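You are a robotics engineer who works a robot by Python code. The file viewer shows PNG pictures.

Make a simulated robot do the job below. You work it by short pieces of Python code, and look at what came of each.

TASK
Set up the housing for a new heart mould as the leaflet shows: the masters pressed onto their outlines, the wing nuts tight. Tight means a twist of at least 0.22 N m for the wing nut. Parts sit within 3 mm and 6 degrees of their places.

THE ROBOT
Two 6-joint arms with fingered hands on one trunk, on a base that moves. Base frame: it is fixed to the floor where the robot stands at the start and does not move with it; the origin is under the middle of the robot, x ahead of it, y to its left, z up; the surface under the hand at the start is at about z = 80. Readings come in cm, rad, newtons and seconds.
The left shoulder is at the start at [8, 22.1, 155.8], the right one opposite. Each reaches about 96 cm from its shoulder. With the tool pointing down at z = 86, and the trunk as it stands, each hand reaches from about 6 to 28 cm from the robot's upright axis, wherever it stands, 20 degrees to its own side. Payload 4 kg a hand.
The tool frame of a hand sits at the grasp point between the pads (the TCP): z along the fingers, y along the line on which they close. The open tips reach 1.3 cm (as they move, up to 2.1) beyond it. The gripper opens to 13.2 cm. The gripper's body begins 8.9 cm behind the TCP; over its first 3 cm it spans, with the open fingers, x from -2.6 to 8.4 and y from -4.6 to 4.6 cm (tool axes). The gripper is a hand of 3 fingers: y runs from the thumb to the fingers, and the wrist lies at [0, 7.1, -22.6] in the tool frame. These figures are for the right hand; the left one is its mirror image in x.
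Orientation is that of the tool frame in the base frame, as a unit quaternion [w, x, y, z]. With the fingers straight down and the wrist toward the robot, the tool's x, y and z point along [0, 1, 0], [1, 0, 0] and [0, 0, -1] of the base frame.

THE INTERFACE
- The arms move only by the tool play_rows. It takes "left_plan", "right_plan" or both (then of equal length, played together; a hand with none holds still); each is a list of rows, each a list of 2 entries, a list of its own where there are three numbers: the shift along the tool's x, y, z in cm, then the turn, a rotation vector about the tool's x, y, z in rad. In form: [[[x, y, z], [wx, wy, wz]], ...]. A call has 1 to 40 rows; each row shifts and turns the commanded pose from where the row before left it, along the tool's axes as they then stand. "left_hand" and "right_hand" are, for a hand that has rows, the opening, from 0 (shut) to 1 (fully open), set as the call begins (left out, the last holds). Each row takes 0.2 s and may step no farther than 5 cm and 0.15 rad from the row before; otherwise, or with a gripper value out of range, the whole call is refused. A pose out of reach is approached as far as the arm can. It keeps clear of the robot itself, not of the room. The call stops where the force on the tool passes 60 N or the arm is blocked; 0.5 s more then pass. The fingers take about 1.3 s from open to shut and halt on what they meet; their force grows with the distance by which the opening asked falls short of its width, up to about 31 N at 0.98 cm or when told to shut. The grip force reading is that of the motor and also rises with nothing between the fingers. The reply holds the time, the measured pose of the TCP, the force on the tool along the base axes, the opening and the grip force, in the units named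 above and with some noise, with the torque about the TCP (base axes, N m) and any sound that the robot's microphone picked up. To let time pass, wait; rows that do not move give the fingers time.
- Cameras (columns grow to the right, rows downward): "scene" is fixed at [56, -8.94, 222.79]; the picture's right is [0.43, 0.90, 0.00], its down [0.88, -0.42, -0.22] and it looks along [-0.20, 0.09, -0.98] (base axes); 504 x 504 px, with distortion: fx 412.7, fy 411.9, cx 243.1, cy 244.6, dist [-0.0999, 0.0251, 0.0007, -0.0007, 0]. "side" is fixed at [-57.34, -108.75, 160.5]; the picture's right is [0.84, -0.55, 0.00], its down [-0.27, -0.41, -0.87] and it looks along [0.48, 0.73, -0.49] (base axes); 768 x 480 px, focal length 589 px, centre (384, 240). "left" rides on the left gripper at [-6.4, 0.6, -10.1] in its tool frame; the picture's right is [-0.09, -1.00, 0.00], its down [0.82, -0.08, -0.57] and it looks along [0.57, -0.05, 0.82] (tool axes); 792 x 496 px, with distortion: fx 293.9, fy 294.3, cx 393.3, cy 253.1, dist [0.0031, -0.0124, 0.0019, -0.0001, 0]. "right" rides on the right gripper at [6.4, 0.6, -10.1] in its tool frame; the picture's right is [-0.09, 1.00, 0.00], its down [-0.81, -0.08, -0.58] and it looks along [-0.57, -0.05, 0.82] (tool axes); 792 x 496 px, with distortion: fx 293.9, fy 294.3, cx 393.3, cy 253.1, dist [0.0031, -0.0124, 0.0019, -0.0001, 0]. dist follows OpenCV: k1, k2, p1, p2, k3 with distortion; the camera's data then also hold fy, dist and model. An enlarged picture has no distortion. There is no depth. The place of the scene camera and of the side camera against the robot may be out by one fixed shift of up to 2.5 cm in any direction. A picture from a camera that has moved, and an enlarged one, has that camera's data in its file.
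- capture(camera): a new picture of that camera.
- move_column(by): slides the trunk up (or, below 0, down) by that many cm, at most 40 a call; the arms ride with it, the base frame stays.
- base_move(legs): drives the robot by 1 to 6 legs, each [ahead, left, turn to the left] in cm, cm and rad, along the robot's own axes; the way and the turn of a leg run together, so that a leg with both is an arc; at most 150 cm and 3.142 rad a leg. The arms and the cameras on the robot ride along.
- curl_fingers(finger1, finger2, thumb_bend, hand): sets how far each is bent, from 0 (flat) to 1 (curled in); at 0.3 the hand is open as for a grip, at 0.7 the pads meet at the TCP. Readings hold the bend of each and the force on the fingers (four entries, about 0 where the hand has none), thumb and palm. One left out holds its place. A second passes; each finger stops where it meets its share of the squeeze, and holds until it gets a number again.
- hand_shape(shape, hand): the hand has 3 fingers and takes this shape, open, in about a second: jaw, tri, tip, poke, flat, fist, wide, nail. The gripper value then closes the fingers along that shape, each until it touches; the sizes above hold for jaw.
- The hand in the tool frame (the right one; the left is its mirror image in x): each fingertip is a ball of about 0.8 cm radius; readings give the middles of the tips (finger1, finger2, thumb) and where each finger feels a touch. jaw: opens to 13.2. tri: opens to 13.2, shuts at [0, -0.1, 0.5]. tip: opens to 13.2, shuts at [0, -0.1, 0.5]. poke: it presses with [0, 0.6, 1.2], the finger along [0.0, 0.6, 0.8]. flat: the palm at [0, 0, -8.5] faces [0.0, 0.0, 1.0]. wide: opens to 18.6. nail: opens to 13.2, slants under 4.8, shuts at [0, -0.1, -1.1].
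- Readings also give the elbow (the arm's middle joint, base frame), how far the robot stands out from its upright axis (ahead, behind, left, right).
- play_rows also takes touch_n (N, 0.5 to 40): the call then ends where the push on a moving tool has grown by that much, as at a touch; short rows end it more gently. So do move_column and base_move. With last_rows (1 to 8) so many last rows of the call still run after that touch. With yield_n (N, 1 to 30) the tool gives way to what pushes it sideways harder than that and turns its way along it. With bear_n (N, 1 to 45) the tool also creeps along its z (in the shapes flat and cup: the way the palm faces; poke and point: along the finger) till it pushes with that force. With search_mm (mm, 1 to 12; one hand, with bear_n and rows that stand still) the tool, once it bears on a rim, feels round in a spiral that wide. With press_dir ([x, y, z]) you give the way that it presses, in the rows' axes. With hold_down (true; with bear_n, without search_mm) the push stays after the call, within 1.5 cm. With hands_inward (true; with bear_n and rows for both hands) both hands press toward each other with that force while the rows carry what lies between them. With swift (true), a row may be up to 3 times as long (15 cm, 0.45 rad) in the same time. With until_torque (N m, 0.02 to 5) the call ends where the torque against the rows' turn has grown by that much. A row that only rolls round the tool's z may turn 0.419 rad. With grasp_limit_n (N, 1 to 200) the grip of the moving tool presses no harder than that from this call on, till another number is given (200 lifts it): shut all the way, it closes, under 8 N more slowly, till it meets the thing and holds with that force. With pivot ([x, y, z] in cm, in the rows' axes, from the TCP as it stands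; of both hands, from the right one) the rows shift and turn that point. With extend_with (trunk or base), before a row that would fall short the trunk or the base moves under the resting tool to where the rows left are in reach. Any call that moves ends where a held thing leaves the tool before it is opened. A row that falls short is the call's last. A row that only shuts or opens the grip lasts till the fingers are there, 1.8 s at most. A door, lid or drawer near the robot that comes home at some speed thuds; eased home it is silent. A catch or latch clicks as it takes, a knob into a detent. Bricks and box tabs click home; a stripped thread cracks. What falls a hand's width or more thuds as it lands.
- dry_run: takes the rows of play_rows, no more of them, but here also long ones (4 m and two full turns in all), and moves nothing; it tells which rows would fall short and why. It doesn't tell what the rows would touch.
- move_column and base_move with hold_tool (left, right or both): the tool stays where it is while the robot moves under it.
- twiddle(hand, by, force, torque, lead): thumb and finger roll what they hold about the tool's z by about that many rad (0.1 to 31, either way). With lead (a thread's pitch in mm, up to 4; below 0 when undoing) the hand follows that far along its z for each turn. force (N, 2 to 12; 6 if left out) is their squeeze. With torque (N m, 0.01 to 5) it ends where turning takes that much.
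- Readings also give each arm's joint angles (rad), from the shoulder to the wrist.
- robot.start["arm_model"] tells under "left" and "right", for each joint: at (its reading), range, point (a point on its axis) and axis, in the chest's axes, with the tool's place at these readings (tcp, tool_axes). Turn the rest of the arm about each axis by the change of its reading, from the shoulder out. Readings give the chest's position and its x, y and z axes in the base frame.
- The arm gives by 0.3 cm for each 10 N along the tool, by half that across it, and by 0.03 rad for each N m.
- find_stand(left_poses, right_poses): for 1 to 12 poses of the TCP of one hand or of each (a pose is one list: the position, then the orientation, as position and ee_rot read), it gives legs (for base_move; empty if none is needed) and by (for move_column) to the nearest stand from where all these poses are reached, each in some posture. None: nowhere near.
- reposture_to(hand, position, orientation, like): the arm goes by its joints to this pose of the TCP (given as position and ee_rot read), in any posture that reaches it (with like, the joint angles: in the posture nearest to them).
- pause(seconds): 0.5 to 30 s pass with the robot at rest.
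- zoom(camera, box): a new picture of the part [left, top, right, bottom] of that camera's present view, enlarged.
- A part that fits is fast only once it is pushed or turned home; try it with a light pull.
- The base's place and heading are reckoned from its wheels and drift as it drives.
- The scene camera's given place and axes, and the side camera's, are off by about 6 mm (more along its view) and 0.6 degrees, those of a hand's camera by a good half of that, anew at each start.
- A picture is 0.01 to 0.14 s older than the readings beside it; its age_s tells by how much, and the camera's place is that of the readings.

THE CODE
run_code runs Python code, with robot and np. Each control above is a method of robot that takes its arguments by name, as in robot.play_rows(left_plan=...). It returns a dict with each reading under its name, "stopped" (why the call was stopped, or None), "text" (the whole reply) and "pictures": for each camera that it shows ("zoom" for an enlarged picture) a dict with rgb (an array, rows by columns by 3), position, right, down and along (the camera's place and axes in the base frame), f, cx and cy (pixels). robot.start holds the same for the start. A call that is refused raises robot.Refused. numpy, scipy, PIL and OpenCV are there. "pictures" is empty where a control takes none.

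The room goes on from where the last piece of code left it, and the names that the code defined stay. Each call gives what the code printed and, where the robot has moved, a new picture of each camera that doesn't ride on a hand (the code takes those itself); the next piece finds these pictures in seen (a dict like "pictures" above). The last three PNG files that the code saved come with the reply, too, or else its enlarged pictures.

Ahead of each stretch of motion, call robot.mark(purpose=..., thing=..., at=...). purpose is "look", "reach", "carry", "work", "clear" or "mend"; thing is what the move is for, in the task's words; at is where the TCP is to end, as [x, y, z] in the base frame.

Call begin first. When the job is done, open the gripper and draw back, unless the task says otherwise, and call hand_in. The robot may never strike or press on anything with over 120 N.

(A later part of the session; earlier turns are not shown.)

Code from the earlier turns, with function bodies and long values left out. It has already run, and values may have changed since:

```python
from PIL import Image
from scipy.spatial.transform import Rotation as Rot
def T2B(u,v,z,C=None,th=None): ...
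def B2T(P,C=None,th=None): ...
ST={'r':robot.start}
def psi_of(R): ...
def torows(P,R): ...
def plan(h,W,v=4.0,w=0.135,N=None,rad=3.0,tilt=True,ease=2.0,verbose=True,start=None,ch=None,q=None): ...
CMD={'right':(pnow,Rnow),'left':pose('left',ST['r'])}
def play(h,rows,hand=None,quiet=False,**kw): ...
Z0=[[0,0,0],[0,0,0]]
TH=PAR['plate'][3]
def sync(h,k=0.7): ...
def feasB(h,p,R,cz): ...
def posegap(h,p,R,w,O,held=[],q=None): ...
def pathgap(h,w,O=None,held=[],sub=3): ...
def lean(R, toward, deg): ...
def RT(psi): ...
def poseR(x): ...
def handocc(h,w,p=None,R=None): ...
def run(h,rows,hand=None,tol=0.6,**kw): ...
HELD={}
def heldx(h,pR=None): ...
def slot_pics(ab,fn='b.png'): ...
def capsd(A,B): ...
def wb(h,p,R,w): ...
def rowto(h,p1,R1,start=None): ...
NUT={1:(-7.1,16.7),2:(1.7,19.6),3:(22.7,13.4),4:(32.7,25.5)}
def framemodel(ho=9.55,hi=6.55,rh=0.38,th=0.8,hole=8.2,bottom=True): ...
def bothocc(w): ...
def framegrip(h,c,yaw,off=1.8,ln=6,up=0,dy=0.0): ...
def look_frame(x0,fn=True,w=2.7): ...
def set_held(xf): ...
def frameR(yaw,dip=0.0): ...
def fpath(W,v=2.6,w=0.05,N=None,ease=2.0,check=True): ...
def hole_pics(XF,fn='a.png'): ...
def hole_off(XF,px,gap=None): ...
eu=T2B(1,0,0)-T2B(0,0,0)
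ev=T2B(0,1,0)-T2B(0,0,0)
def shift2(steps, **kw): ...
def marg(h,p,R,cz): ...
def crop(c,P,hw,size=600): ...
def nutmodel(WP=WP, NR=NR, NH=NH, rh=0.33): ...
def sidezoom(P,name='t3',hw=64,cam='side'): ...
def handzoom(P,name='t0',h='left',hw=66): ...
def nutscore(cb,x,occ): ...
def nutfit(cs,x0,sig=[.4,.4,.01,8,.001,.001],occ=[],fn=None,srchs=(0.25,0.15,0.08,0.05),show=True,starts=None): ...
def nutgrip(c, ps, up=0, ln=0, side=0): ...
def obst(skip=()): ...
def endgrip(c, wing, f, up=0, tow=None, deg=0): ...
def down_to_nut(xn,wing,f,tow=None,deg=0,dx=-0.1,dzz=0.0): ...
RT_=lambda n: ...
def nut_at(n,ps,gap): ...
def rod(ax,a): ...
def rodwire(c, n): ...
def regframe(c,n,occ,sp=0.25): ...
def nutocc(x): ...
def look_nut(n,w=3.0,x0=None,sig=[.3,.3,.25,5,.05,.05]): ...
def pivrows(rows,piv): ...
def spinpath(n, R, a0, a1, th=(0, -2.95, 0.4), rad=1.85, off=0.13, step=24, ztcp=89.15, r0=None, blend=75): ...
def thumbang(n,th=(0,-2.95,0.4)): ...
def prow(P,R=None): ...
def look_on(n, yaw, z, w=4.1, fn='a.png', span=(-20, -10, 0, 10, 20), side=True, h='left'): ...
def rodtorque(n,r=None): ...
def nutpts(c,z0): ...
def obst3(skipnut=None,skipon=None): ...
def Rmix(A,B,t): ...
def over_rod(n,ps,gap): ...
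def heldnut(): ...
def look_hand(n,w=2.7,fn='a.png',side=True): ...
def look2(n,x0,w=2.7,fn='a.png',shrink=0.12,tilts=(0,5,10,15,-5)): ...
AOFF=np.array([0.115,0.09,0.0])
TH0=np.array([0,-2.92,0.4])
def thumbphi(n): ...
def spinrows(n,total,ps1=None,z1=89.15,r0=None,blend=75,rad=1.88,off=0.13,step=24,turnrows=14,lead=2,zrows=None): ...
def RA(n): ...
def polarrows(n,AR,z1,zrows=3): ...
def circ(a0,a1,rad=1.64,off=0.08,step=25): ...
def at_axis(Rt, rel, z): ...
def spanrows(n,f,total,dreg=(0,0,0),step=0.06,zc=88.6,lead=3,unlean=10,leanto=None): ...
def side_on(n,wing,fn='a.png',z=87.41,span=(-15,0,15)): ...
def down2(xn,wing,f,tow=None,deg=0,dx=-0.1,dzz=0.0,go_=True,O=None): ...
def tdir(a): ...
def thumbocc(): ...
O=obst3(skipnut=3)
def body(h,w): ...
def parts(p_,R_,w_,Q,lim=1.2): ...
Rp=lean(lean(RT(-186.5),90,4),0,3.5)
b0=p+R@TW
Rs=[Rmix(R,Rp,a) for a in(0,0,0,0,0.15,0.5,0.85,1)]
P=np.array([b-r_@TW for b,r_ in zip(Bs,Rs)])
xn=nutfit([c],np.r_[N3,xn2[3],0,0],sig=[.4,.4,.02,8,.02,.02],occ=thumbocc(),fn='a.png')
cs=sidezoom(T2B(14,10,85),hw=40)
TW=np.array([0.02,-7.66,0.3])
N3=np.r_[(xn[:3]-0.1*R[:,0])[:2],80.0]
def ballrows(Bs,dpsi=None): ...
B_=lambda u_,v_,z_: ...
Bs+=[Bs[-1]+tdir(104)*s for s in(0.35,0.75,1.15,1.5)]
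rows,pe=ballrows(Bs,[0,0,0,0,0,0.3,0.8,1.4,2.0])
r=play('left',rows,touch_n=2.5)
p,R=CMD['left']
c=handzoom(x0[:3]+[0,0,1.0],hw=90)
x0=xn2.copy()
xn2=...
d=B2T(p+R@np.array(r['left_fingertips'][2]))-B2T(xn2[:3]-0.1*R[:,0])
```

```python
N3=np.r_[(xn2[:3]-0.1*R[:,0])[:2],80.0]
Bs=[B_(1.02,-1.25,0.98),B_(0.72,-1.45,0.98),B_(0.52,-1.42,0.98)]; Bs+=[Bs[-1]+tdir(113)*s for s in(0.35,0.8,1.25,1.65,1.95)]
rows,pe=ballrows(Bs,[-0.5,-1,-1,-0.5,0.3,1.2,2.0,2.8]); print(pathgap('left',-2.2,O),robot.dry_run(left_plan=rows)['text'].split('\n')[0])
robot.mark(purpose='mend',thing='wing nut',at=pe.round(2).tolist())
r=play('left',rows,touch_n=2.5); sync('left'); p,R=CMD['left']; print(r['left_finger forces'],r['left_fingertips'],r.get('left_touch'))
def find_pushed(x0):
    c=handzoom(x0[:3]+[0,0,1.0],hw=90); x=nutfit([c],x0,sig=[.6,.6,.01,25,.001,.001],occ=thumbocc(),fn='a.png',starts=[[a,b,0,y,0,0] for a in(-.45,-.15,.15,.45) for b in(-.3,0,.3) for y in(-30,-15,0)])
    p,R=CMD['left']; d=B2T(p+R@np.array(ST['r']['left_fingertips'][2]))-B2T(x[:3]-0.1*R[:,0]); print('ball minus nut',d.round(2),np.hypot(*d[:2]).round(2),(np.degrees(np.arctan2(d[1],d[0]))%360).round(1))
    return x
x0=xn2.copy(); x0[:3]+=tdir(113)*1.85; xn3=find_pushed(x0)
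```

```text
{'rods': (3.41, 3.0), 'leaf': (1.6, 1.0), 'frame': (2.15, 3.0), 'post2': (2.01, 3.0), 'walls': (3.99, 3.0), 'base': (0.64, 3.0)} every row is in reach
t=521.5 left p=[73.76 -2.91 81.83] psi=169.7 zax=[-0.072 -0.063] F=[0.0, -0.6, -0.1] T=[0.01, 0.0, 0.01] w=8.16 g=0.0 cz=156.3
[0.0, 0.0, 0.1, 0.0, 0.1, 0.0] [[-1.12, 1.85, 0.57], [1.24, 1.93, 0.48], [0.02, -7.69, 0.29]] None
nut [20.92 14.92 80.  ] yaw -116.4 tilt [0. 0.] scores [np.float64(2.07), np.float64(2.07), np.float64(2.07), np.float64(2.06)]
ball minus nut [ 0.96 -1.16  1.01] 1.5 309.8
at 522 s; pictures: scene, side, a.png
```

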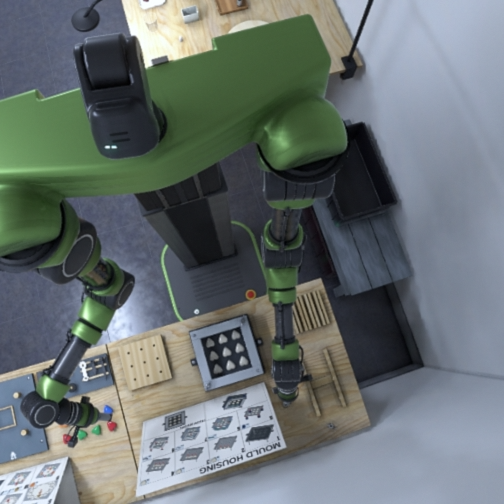

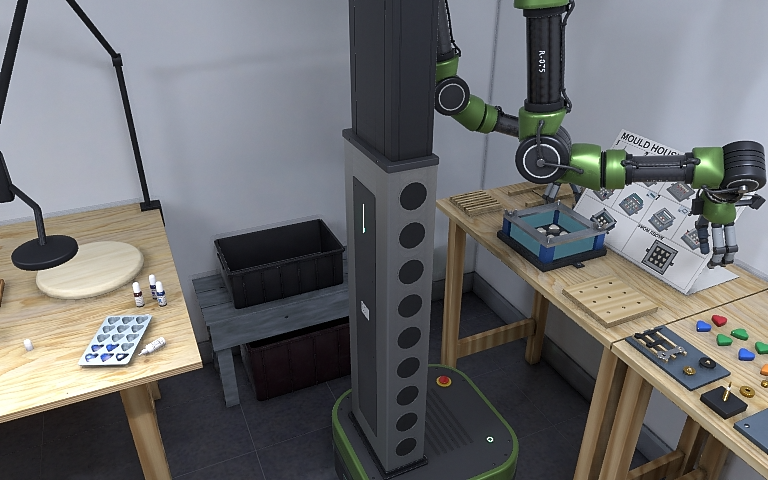

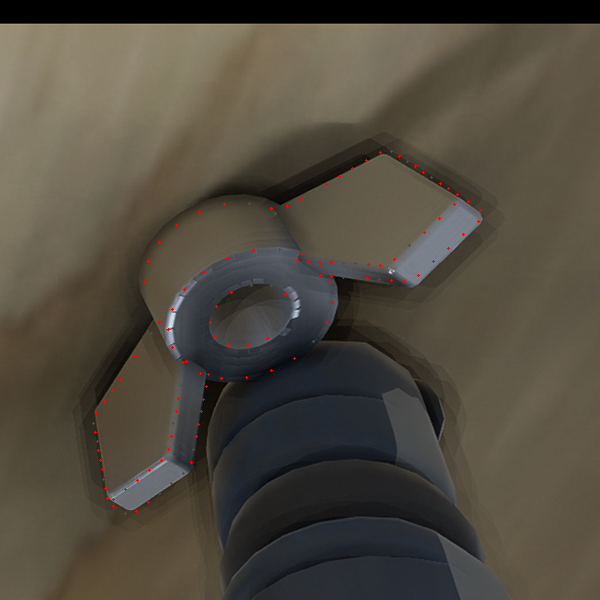

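```python
N3=np.r_[(xn3[:3]-0.1*R[:,0])[:2],80.0]
Bs=[B_(0.68,-1.38,0.98),B_(0.3,-1.45,0.98)]; Bs+=[Bs[-1]+tdir(105)*s for s in(0.35,0.8,1.15)]
rows,pe=ballrows(Bs,[0,0.3,1.0,1.8,2.5]); print(pathgap('left',-2.2,O),robot.dry_run(left_plan=rows)['text'].split('\n')[0])
robot.mark(purpose='mend',thing='wing nut',at=pe.round(2).tolist())
r=play('left',rows,touch_n=2.5); sync('left'); p,R=CMD['left']; print(r['left_finger forces'],r['left_fingertips'],r.get('left_touch'))
x0=xn3.copy(); x0[:3]+=tdir(112)*1.2; xn=find_pushed(x0)
wing3=(xn[3]-TH)%180+180; pg,Rg=endgrip(np.r_[xn[:2],80],wing3,1); print(wing3,feasB('left',pg,Rg,156.3),{k:round(float(v),2) for k,v in posegap('left',pg,Rg,4.1,O).items() if v<3})
```

```text
{'rods': (3.51, 2.0), 'leaf': (2.83, 1.0), 'frame': (2.44, 2.0), 'post2': (2.32, 2.0), 'walls': (3.84, 2.0), 'base': (0.96, 2.0)} every row is in reach
t=523.4 left p=[72.67 -2.21 81.75] psi=172.1 zax=[-0.074 -0.067] F=[-0.4, -0.3, 0.4] T=[0.01, -0.02, -0.03] w=8.16 g=0.6 cz=156.3
[0.1, 0.1, 0.1, 0.0, 0.1, 0.0] [[-1.12, 1.85, 0.57], [1.24, 1.93, 0.48], [0.02, -7.69, 0.29]] None
nut [20.38 16.03 80.  ] yaw -130.1 tilt [0. 0.] scores [np.float64(2.18), np.float64(2.17), np.float64(2.17), np.float64(2.17)]
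ball minus nut [ 0.47 -1.46  0.95] 1.54 287.8
229.9192246485109 rel-129:0.79/j2/e0.83 {'leaf': 1.73, 'rest': 2.89}
at 523 s; pictures: scene, side, a.png
```

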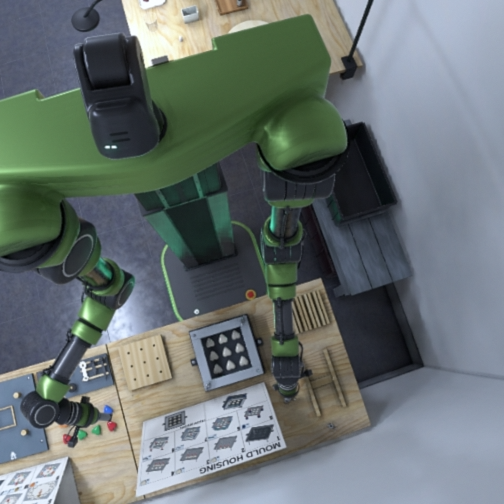

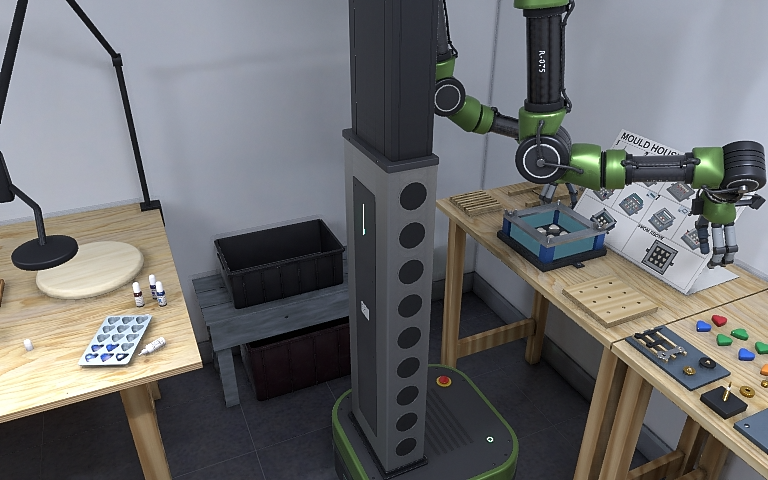

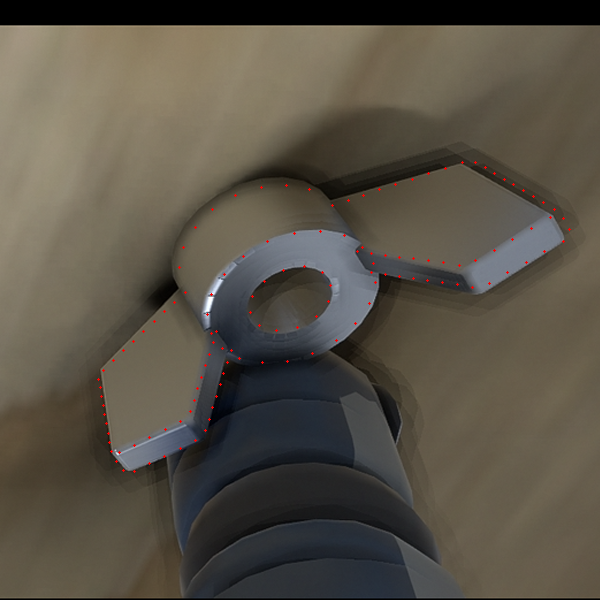

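```python
NUT[3]=tuple(B2T(xn[:3])[:2]); p,R=CMD['left']
ph,Rh=endgrip(np.r_[xn[:2],80.0],wing3-0.6,1,up=2.1)
robot.mark(purpose='reach',thing='wing nut',at=(ph-[0,0,2.1]).round(2).tolist())
pl=p+tdir(325)*0.7+[0,0,2.7]
r=play('left',torows(np.array([p,p+tdir(315)*0.3+[0,0,0.25],p+tdir(320)*0.5+[0,0,1.4],pl]),Rot.from_matrix([R]*4)))
rows=plan('left',[((pl+ph)/2+[0,0,0.5]+0.8*ev,Rmix(R,Rh,0.5),3.0),(ph,Rh)],v=2.0,w=0.12,tilt=False)
O=obst3(skipnut=3); O['n3']=nutpts(xn,80.0); print(pathgap('left',4.1,O),len(rows))
r=run('left',rows,4.1/13.2); sync('left')
c=handzoom(xn[:3]+[0,0,0.8],hw=72); xn=nutfit([c],xn,occ=handocc('left',4.1),fn='a.png'); print(r['left_fingertips'],r['left_shape'])
```

```text
t=524.4 left p=[73.3  -2.74 84.52] psi=172.0 zax=[-0.073 -0.069] F=[-0.3, 0.1, 0.8] T=[0.03, 0.02, -0.01] w=8.16 g=0.0 cz=156.3
left rows 7 tilt 0.0 margins [1.58 1.2  0.93 2.16 1.13 0.22] ikerr 0.0 maxdq 0.18
{'rods': (3.61, 0.0), 'leaf': (1.97, 7.0), 'frame': (2.57, 0.0), 'post2': (2.47, 0.0), 'walls': (3.95, 0.0), 'n3': (1.1, 7.0)} 7
t=526.4 left p=[79.75 -1.35 83.76] psi=-154.1 zax=[-0.    -0.004] F=[-0.2, 0.6, -0.6] T=[0.01, 0.0, 0.0] w=4.18 g=0.1 cz=156.25
nut [20.33 16.13 80.  ] yaw -130.2 tilt [0. 0.] scores [np.float64(2.15), np.float64(2.14), np.float64(2.14), np.float64(2.14)]
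[[-1.13, 2.81, 0.46], [1.17, 2.8, 0.44], [-0.07, -2.92, 0.42]] jaw
at 526 s; pictures: scene, side, a.png
```

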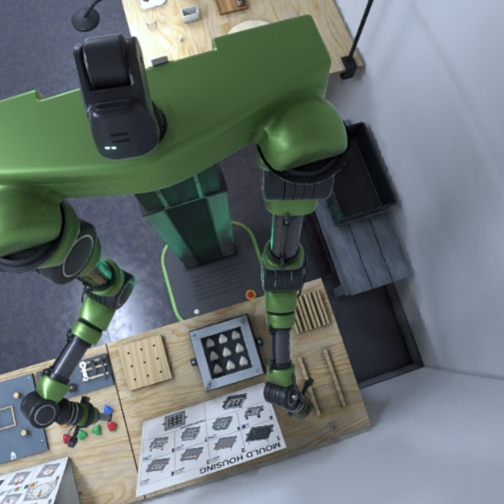

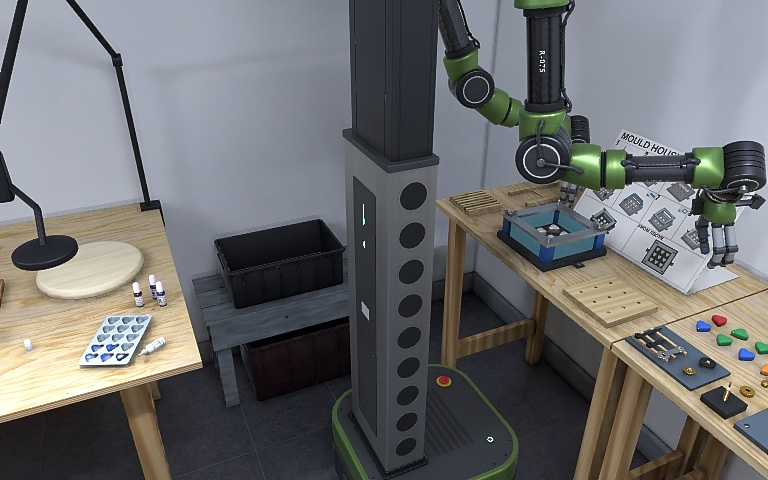

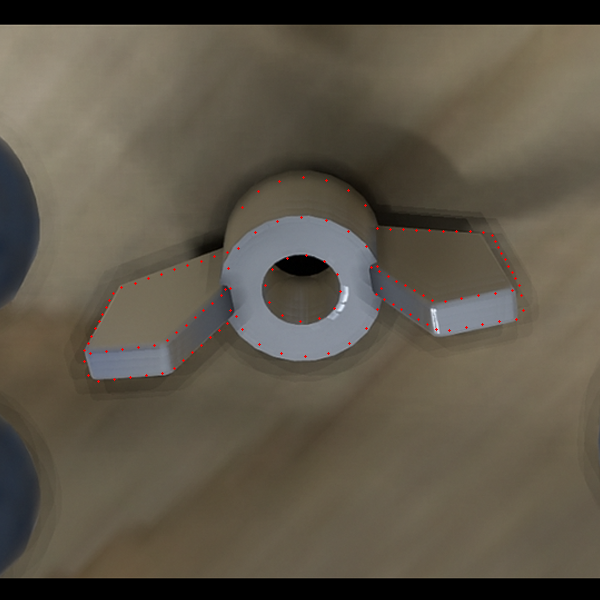

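```python
r=down2(xn,(xn[3]-TH)%180+180-1.0,1,dx=-0.03,dzz=0.0); sync('left')
def precheck(xn,f):
    c=handzoom(xn[:3]+[0,0,0.8],hw=110); x=nutfit([c],xn,occ=handocc('left',4.1),fn='a.png'); p,R=CMD['left']
    t=R.T@(x[:3]+[0,0,1.2]-p); xf=nutfit([c],x,sig=[.4,.4,.5,8,.001,.001],occ=handocc('left',4.1),show=False); tf=R.T@(xf[:3]+[0,0,1.2]-p)
    tgt=(0.645+0.275*t[1]) if f>0 else (-0.5-0.26*t[1])
    print('grip point in tool',t.round(3),'free depth',tf.round(3),'offset across',round(t[0]-tgt,3),'wing-psi',round((x[3]-psi_of(R)+90)%180-90,1))
    return x,t,tf
xn2,t_,tf_=precheck(xn,1)
```

```text
move [-0.09  0.11 -2.09]
t=528.2 left p=[79.79 -1.22 81.77] psi=-154.1 zax=[-0.    -0.004] F=[-0.2, 0.1, -0.3] T=[0.02, -0.01, 0.0] w=4.17 g=0.0 cz=156.25
[0.1, 0.1, 0.0, 0.1, 0.0, 0.1] [[-1.13, 2.81, 0.46], [1.17, 2.8, 0.44], [-0.07, -2.92, 0.42]] None
nut [20.35 16.09 80.  ] yaw -130.6 tilt [0. 0.] scores [np.float64(2.31), np.float64(2.31), np.float64(2.31), np.float64(2.3)]
grip point in tool [ 0.634 -0.008  0.528] free depth [0.764 0.014 0.732] offset across -0.009 wing-psi 14.6
at 528 s; pictures: scene, side, a.png
```

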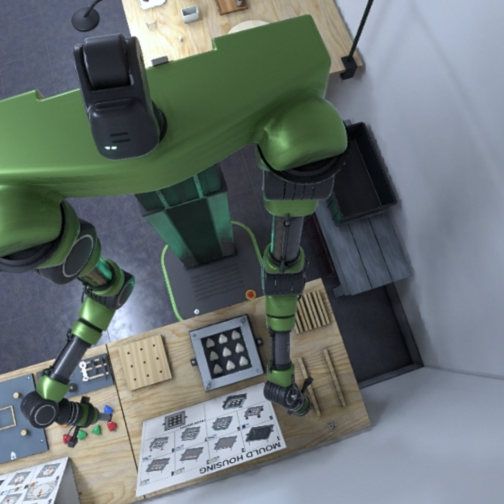

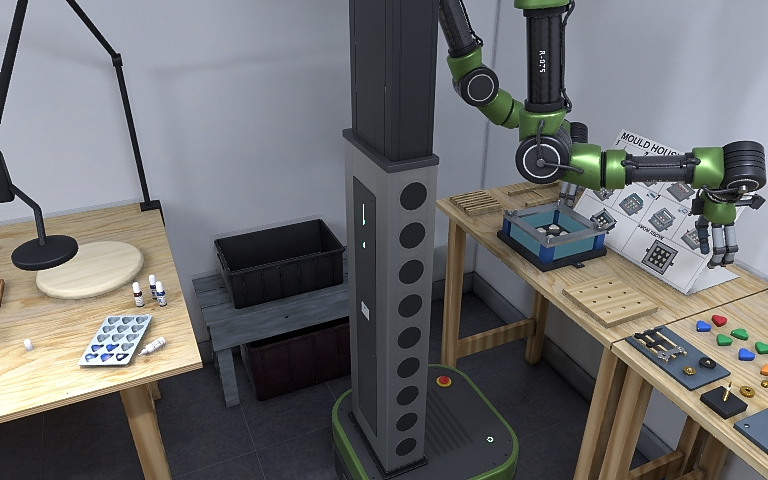

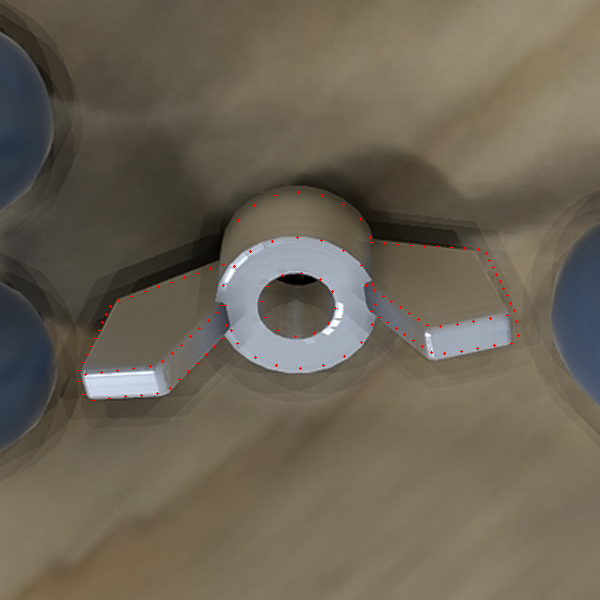

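```python
r=play('left',[Z0]*3,2.25/13.2,grasp_limit_n=10)
print(r['left_finger forces'],r['left_fingertips'],r.get('left_touch'))
c=handzoom(xn[:3]+[0,0,0.8],hw=110); xn3=nutfit([c],xn2,sig=[.3,.3,.03,8,.03,.03],occ=handocc('left',2.6),fn='a.png')
p,R=CMD['left']; print('nut in tool',(R.T@(xn3[:3]-p)).round(2),'wing-psi',(xn3[3]-psi_of(R))%180, p)
```

```text
t=529.6 left p=[79.78 -1.22 81.76] psi=-154.2 zax=[-0.    -0.004] F=[-0.6, 0.1, -0.9] T=[0.0, 0.03, 0.01] w=2.74 g=9.9 cz=156.25
[0.0, 6.8, 0.0, 0.1, 6.8, 0.0] [[-1.19, 1.36, 0.3], [1.21, 2.51, 0.49], [0.11, -2.07, 0.34]] [None, [1.01, 1.86, 0.37], [0.21, -1.38, 0.15]]
nut [20.13 15.85 80.01] yaw -130.9 tilt [1.9 1. ] scores [np.float64(2.23), np.float64(2.23), np.float64(2.23), np.float64(2.23)]
nut in tool [0.71 0.3  1.72] wing-psi 14.366497237679226 [79.719 -1.221 81.726]
at 530 s; pictures: scene, side, a.png
```

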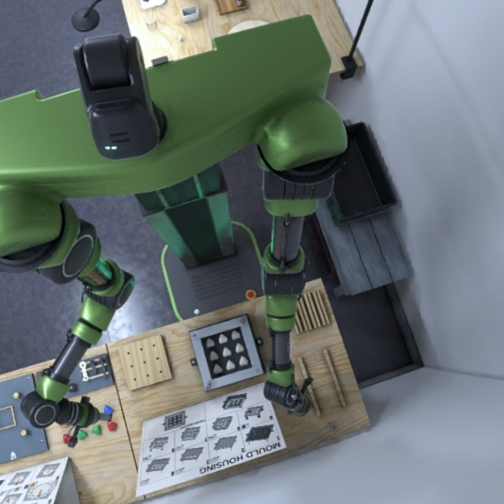

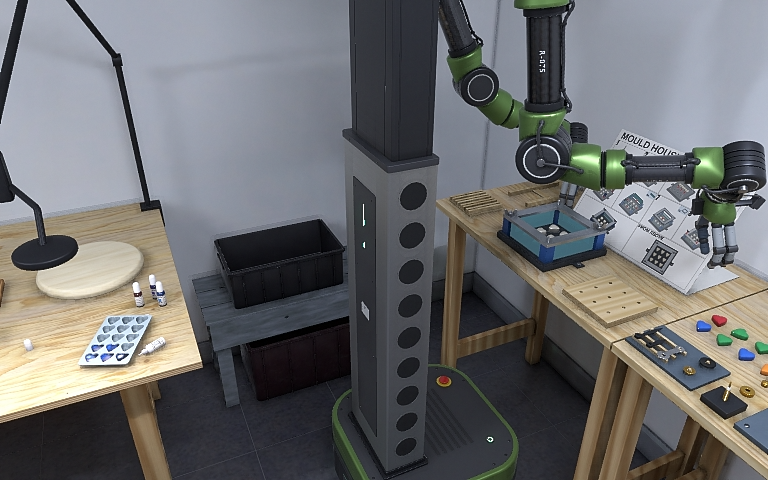

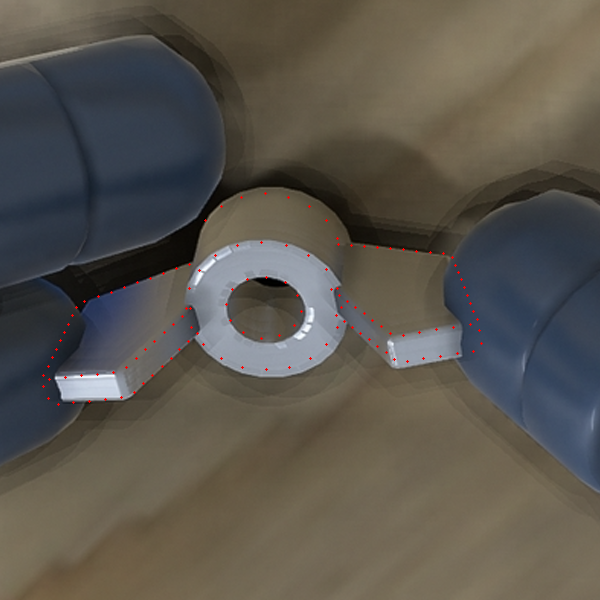

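```python
p,R=CMD['left']
HELD['left']=(np.array([0.61,0.29,1.70]),R.T@poseR(np.r_[0,0,0,xn3[3],0,0]))
NUTSIN=[4]; rn=(1,1)
p1,R1=over_rod(rn,-165,0.25)
rows=plan('left',[(p+[0,0,4.0]+0.3*ev,R,2.0),(T2B(13.5,13.5,92.5),Rmix(R,R1,0.6),4.0),(np.r_[p1[:2],92.4],R1,1.5),(p1,R1)],v=2.7,w=0.12)
print(pathgap('left',2.7,obst3(),held=heldnut()),len(rows))
robot.mark(purpose='carry',thing='wing nut',at=(p1-[0,0,1.45]).round(2).tolist())
r=run('left',rows); sync('left')
print(r['left_finger forces'],r['left_fingertips'],CMD['left'][0]-p1)
x0=heldx('left'); x0[:3]+=-AOFF+[0,0,0.12]
xh,dn,dreg=look2(rn,x0,tilts=(1,5))
```

```text
left rows 10 tilt 0.0 margins [1.33 1.07 0.81 2.12 0.91 0.76] ikerr 0.01 maxdq 0.16
{'rods': (0.02, 10.0), 'leaf': (2.04, 0.0), 'frame': (1.63, 10.0), 'post2': (2.4, 10.0), 'walls': (2.54, 10.0), 'rest': (3.24, 0.0)} 10
t=532.2 left p=[67.14 -6.83 91.01] psi=-174.0 zax=[ 0.002 -0.004] F=[1.0, 0.6, 0.4] T=[0.02, -0.01, 0.01] w=2.7 g=10.0 cz=156.23
[0.0, 7.0, 0.1, 0.0, 7.0, 0.0] [[-1.21, 1.31, 0.3], [1.21, 2.51, 0.49], [0.11, -2.07, 0.34]] [-0.015  0.106  0.079]
reg [ 0.01 -0.01  0.2 ]
nut [ 8.24  8.33 89.5 ] yaw -149.1 tilt [ 4.4 -1.5] scores [np.float64(1.98), np.float64(1.97), np.float64(1.97), np.float64(1.94)]
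nut minus rod tip: base [0.064 0.126 0.543] tool [-0.117 -0.078 -0.543] axis in tool [ 0.076  0.032 -0.997]
at 532 s; pictures: scene, side, a.png
```

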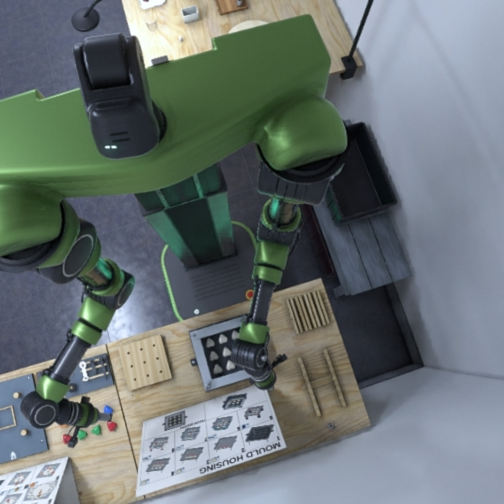

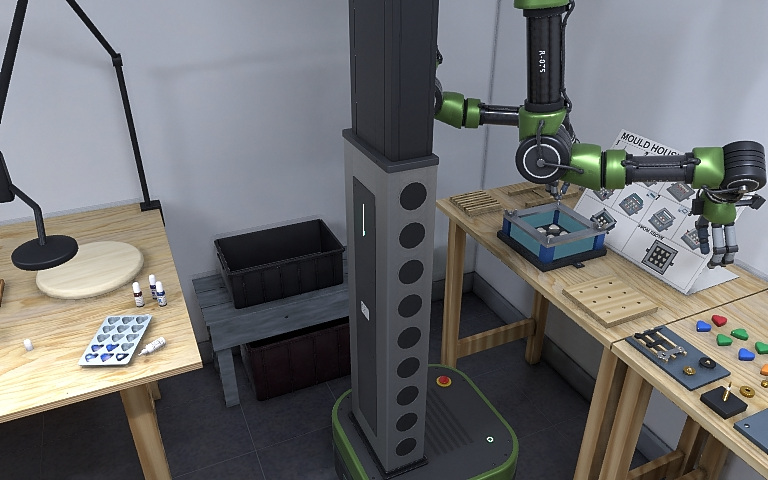

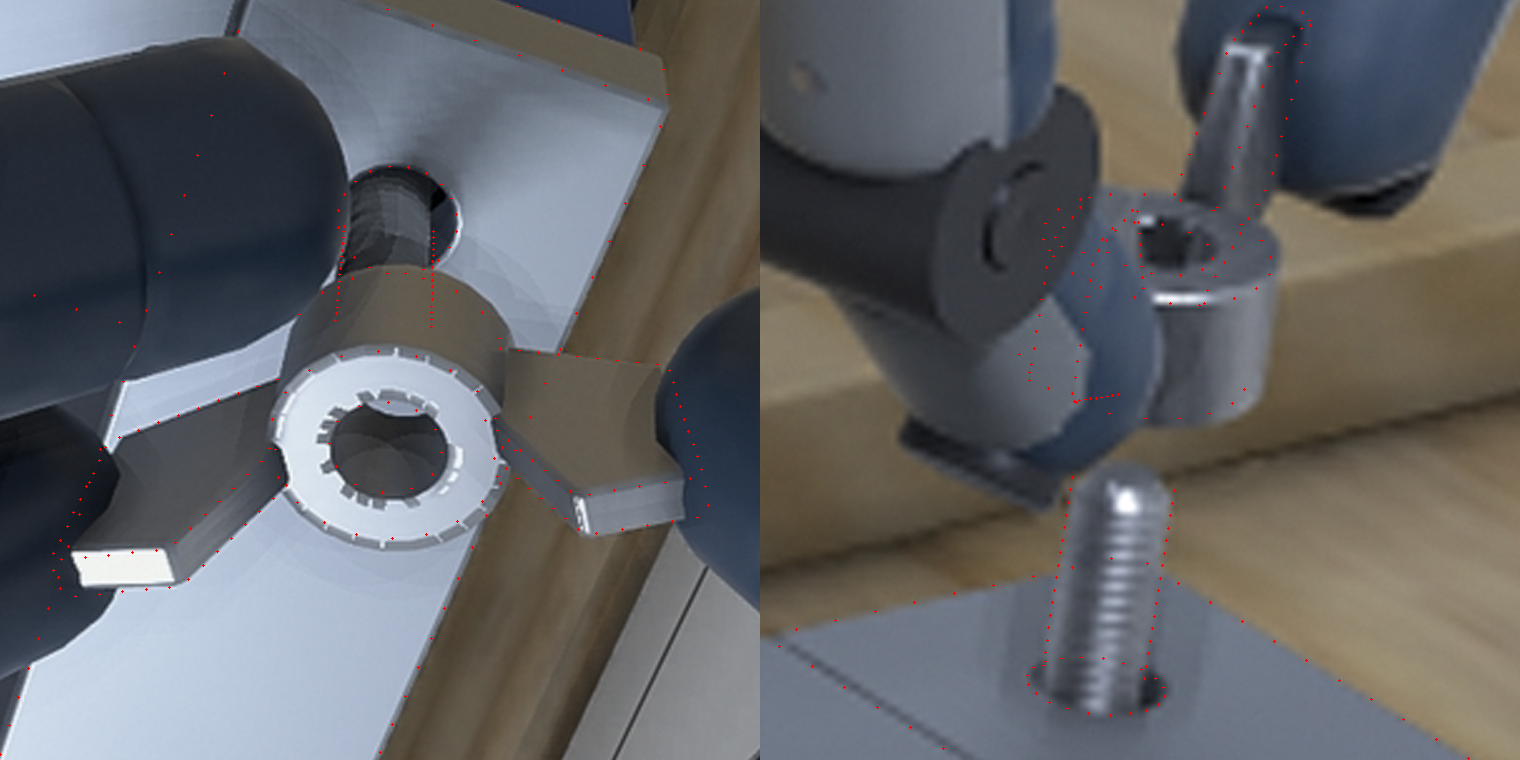

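```python
p,R=CMD['left']; pbeg=p.copy(); piv=[0.61,0.29,0]
rows=pivrows([[[0.03,0.08,0.2],[0,0,0]],[[0,0,0.2],[0,0,0]]]+[[[0,0,0.2],[0,0,0]]]*5+[[[0,0,0.15],[0,0,0]],[[0,0,0.12],[0,0,0.03]],[[0,0,0.1],[0,0,0.05]],[[0,0,0.08],[0,0,0.05]]],piv)
r=play('left',rows,touch_n=3.5)
print(r['left_finger forces'],r['left_fingertips'],r.get('left_touch')); sync('left'); print('moved',(R.T@(CMD['left'][0]-pbeg)).round(2))
p,R=CMD['left']
xo=look_on(rn,psi_of(R)-TH+14.5,87.9,w=2.7,span=(-5,0,5,10))
```

```text
t=535.0 left p=[67.03 -7.04 89.12] psi=178.5 zax=[-0.    -0.006] F=[-0.6, -0.2, 3.5] T=[-0.03, 0.01, 0.04] w=2.53 g=9.4 cz=156.23
[0.0, 7.4, 0.1, 0.0, 7.6, 0.0] [[-1.21, 1.31, 0.3], [1.14, 2.39, 0.5], [-0.06, -2.18, 0.37]] [None, [1.0, 1.81, 0.51], [0.18, -1.44, 0.3]]
moved [0.12 0.08 1.88]
reg [0.03 0.03 0.2 ]
nut [ 8.19  8.18 87.86] yaw 206.6 tilt [ 0. -0.] scores [np.float64(2.02), np.float64(1.99), np.float64(1.85), np.float64(1.5)]
above frame 0.452 wing (table) 26.6
at 535 s; pictures: scene, side, a.png
```

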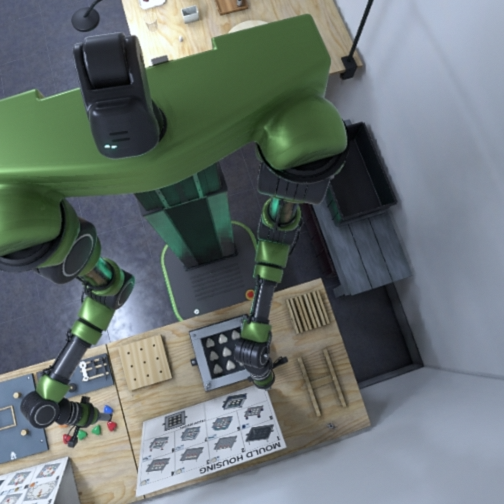

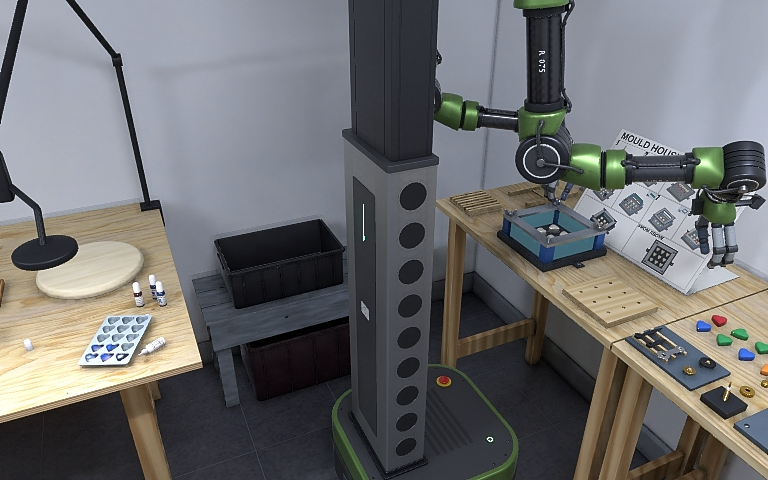

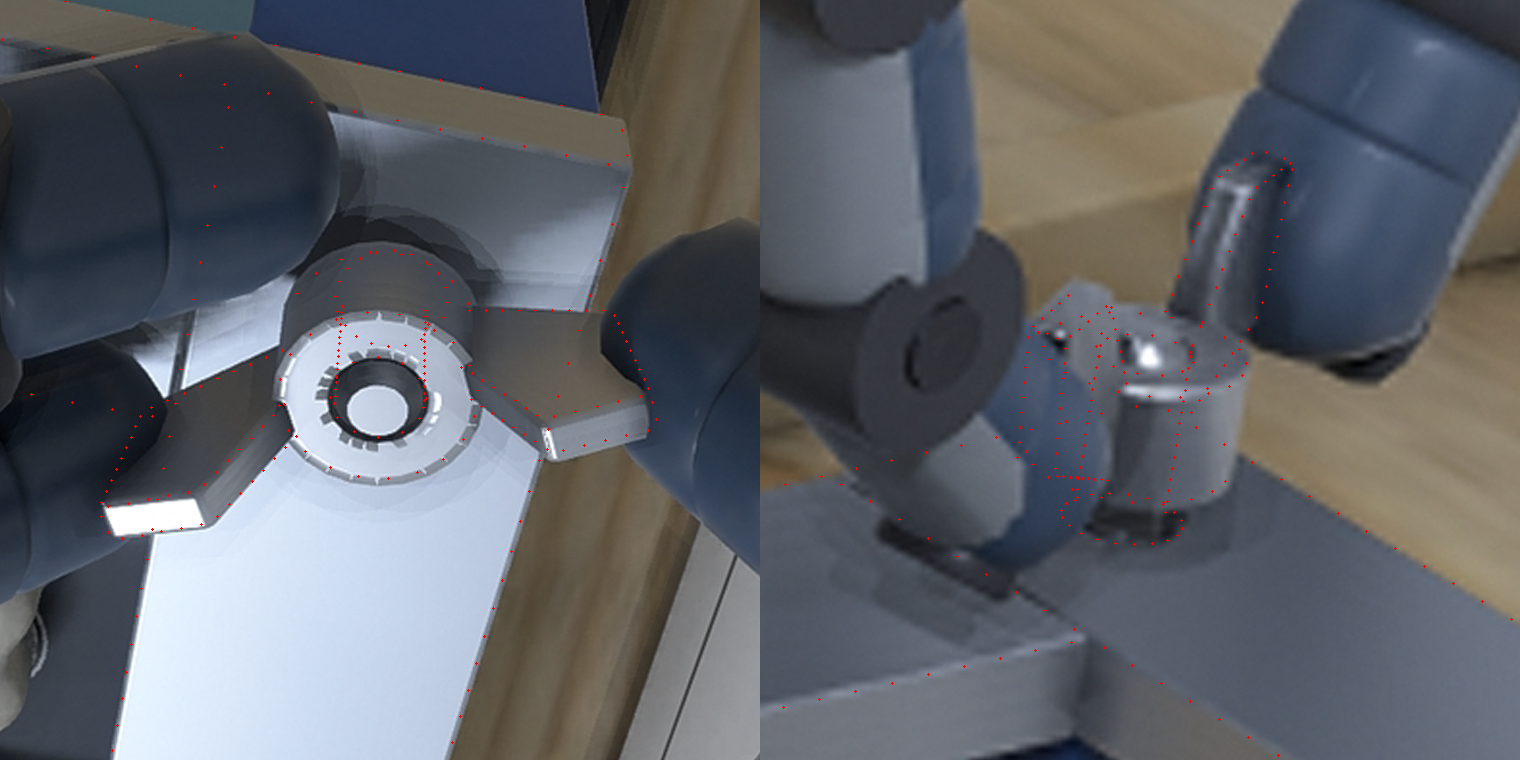

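```python
def spin2(n,total,dps=0,z1=89.0,rad=1.63,off=0.09,step=25,turnrows=14,lead=0,entry=None,zrows=4):
    # entry: [(degrees travelled, radius)] for the way in round the near wing's tip
    p,R=CMD['left']; ps0=psi_of(R)-TH; ph0,rr0=thumbphi(n); k=int(np.ceil(total/step)); Ps=[p]; Rs=[R]
    for i in range(1,k+1):
        a=total*i/k; s=min(1,i/turnrows); ps=ps0+dps*s; Rt=Rmix(Rot.from_euler('z',dps*s,degrees=True).as_matrix()@R,RT(ps),s); phi=ph0-a
        rr=rad+off*np.sin(np.radians(90+ps-phi))
        if entry: rr+=np.interp(a,[e[0] for e in entry],[e[1]-rad for e in entry[:-1]]+[0])
        q=RA(n)+rr*tdir(phi)-Rt@TH0; q[2]=p[2]+(z1-p[2])*min(1,i/zrows); Ps.append(q); Rs.append(Rt)
    ST['path_left']=(np.array(Ps),Rot.from_matrix(Rs),None)
    return [Z0]*lead+torows(np.array(Ps),Rot.from_matrix(Rs)),Ps[-1]
print(thumbphi(rn),CMD['left'][0])
rows,pe=spin2(rn,950,dps=50,z1=89.03,lead=2,entry=[(0,3.2),(25,2.95),(50,2.35),(75,1.9),(105,1.63)])
print(len(rows),robot.dry_run(left_plan=rows)['text'].split('\n')[0],pathgap('left',4.1,obst3()))
robot.mark(purpose='work',thing='wing nut',at=pe.round(2).tolist())
r=play('left',rows,4.1/13.2,touch_n=8.5,grasp_limit_n=200)
print(r['left_finger forces'],r['left_fingertips'],r.get('left_touch'),thumbphi(rn))
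xo=look_on(rn,thumbphi(rn)[0]-38,87.65,w=4.1,span=(-30,-20,-10,0,10,20,30))
```

```text
(np.float64(18.751826803264738), np.float64(3.109205588952471)) [67.042 -7.028 89.108]
40 every row is in reach {'rods': (-0.04, 34.7), 'frame': (0.34, 31.0), 'post2': (1.25, 35.7), 'walls': (1.16, 30.0)}
t=542.2 left p=[ 66.82 -10.45  89.  ] psi=-131.6 zax=[ 0.002 -0.001] F=[2.7, -1.4, -1.8] T=[-0.05, 0.03, -0.08] w=4.17 g=0.1 cz=156.26
    ["stopped in row 19 (left hand): the force on the tool changed by as much as was asked; the commanded pose now lies on the row's line, as far along as the tool got"]
[0.0, 0.0, 0.0, 0.0, 4.2, 0.1] [[-1.28, 2.83, 0.5], [1.26, 2.87, 0.53], [-0.01, -2.98, 0.45]] [None, None, [-0.38, -2.77, 0.22]] (np.float64(-11.625713575059923), np.float64(1.9222686769277906))
reg [ 0.02 -0.02  0.14]
nut [ 8.24  8.18 87.76] yaw -18.9 tilt [-0.  0.] scores [np.float64(1.41), np.float64(1.38), np.float64(1.19), np.float64(1.18)]
above frame 0.346 wing (table) 161.1
at 542 s; pictures: scene, side, a.png
```

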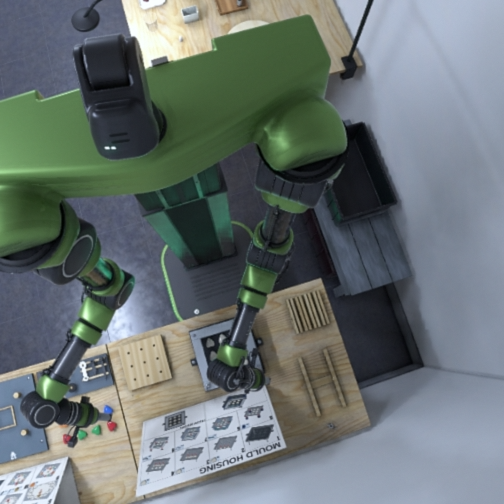

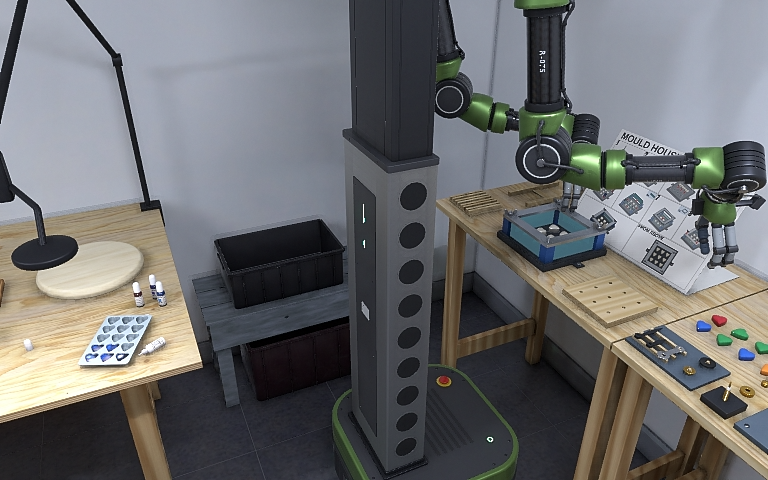

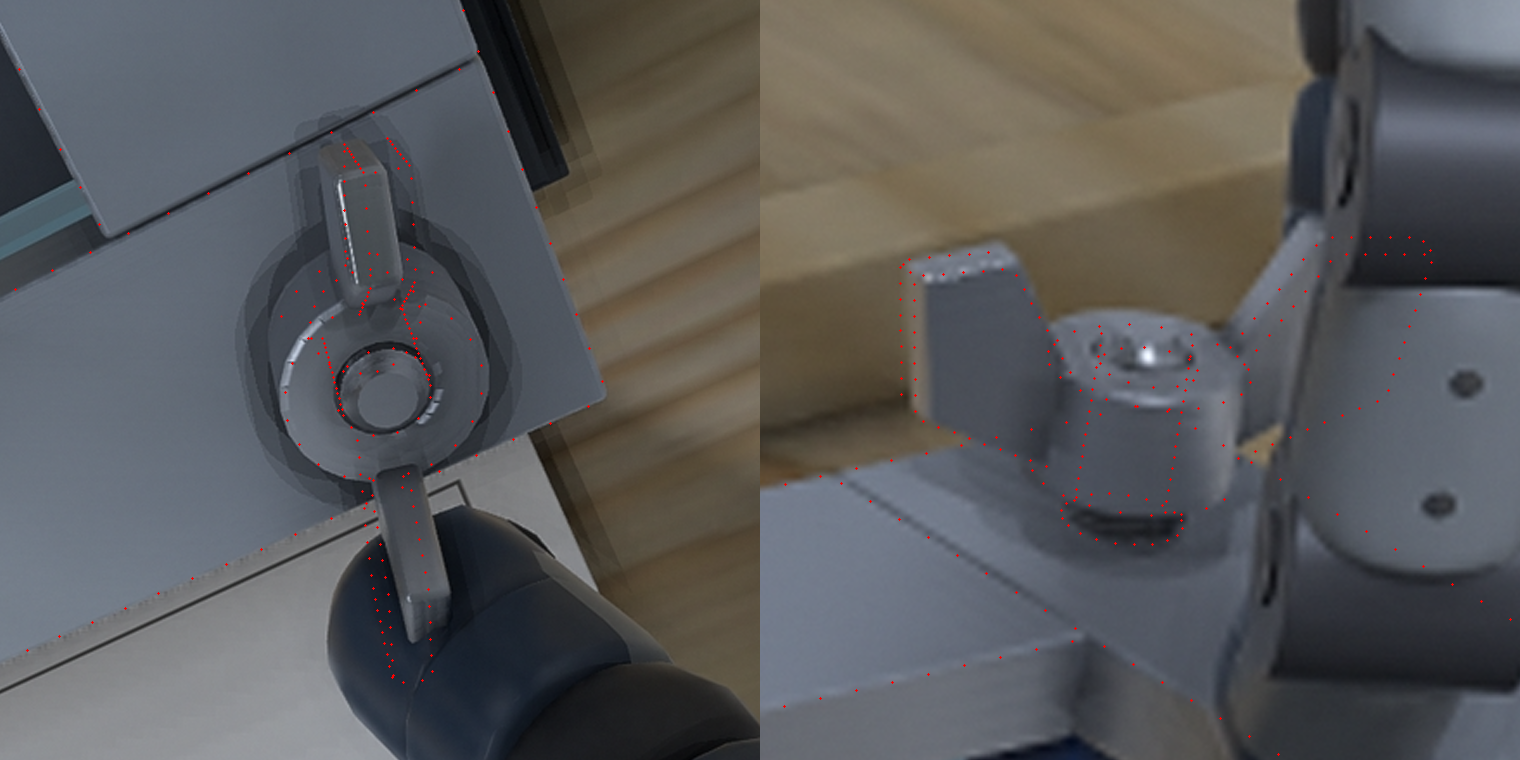

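```python
xo=look_on(rn,-11,87.82,w=4.1,span=(-4,0,4))
def circ2(a0,a1,rad=1.62,off=0.08,lead=0.45,step=25):
    k=int(np.ceil((a1-a0)/step)); out=[]
    for a in np.linspace(a0,a1,k+1)[1:]:
        t=np.radians(a); rr=rad+off*np.sin(t); x,y=rr*np.cos(t),rr*np.sin(t)
        w=np.exp(-0.5*(((a+65+180)%360-180)/42)**2); y+=lead*w
        out.append((np.degrees(np.arctan2(y,x)),np.hypot(x,y)))
    return out
print([(round(a),round(b,2)) for a,b in circ2(160,420,step=20)])
ph_,r_=thumbphi(rn); p,R=CMD['left']; a0=90+psi_of(R)-TH-ph_; print(a0,r_)
```

```text
reg [ 0.02 -0.01  0.14]
nut [ 8.21  8.19 87.83] yaw -13.4 tilt [-0. -0.] scores [np.float64(1.78), np.float64(1.77), np.float64(1.72)]
above frame 0.418 wing (table) 166.6
[(180, np.float64(1.62)), (-161, np.float64(1.58)), (-143, np.float64(1.51)), (-124, np.float64(1.39)), (-103, np.float64(1.23)), (-76, np.float64(1.13)), (-49, np.float64(1.19)), (-28, np.float64(1.36)), (-11, np.float64(1.52)), (5, np.float64(1.63)), (22, np.float64(1.67)), (41, np.float64(1.68)), (60, np.float64(1.69))]
-21.055629345958035 1.9222686769277906
at 542 s; pictures: a.png
```

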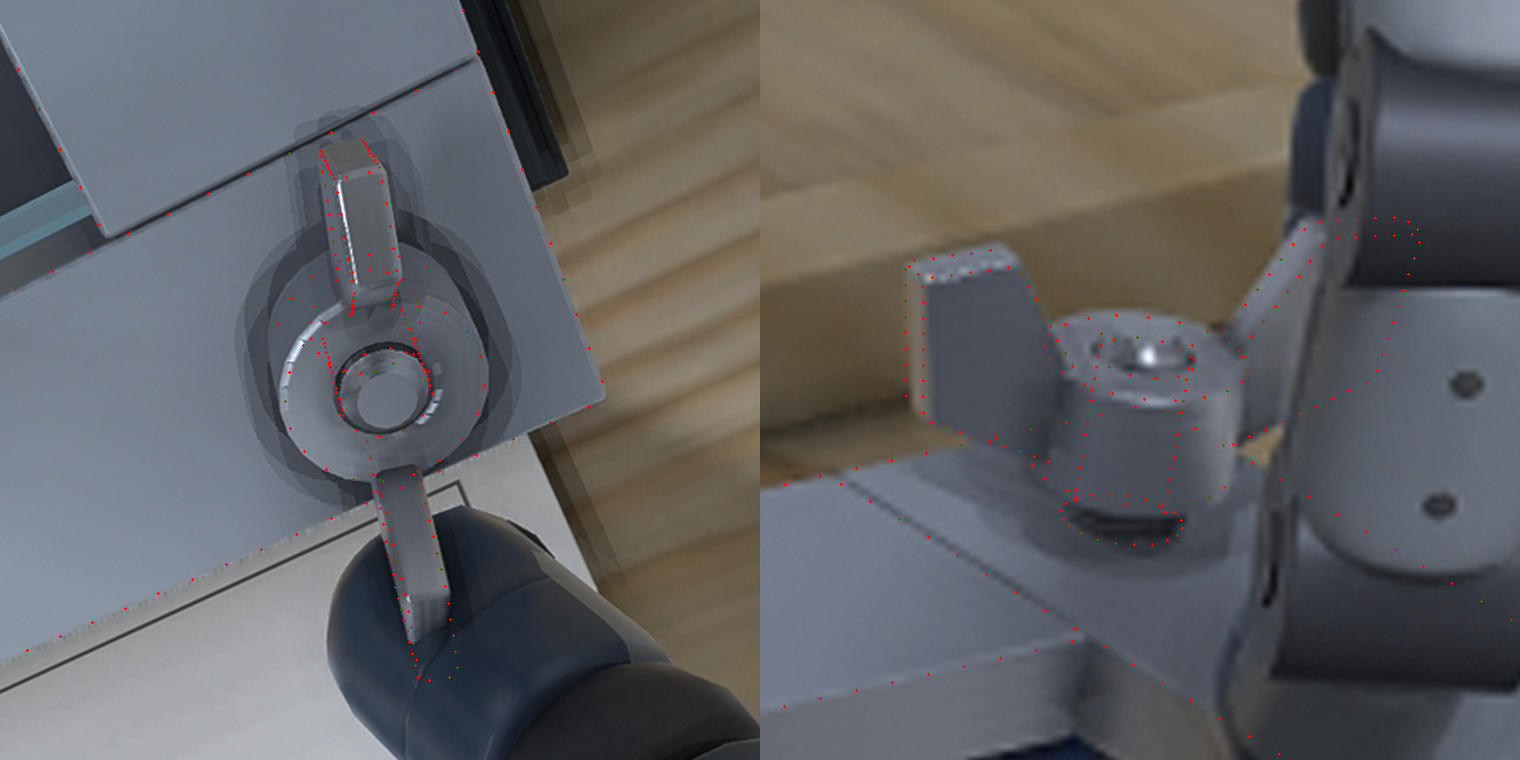

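```python
aw=-19.4
AR=[(aw+a,rr) for a,rr in[(-1,2.5),(2,3.0),(15,3.2),(30,3.15),(47,2.7),(66,2.15),(88,1.8)]]+circ2(aw+88,aw+88+480)
rows,pe=polarrows(rn,AR,89.05,zrows=6)
print(len(rows),robot.dry_run(left_plan=rows)['text'].split('\n')[0])
robot.mark(purpose='work',thing='wing nut',at=pe.round(2).tolist())
r=play('left',rows,touch_n=10)
print(r['left_finger forces'],r['left_fingertips'],r.get('left_touch'),thumbphi(rn))
xo=look_on(rn,thumbphi(rn)[0]-38,87.72,w=4.1,span=(-30,-20,-10,0,10,20,30))
```

```text
27 every row is in reach
t=550.3 left p=[63.79 -8.52 89.07] psi=-131.5 zax=[-0.001 -0.002] F=[-2.1, -1.1, 1.1] T=[0.03, -0.05, 0.04] w=4.28 g=0.0 cz=156.28
[0.0, 0.0, 0.0, 0.0, 2.1, 0.0] [[-1.28, 2.83, 0.5], [1.26, 2.87, 0.53], [0.0, -3.11, 0.43]] [None, None, [0.78, -3.95, -0.3]] (np.float64(139.3959130412194), np.float64(1.604017324014189))
reg [-0.14  0.01 -0.03]
nut [ 8.2   8.24 87.69] yaw 89.9 tilt [-0. -0.] scores [np.float64(1.81), np.float64(1.62), np.float64(1.59), np.float64(1.42)]
above frame 0.278 wing (table) 89.9
at 550 s; pictures: scene, side, a.png
```

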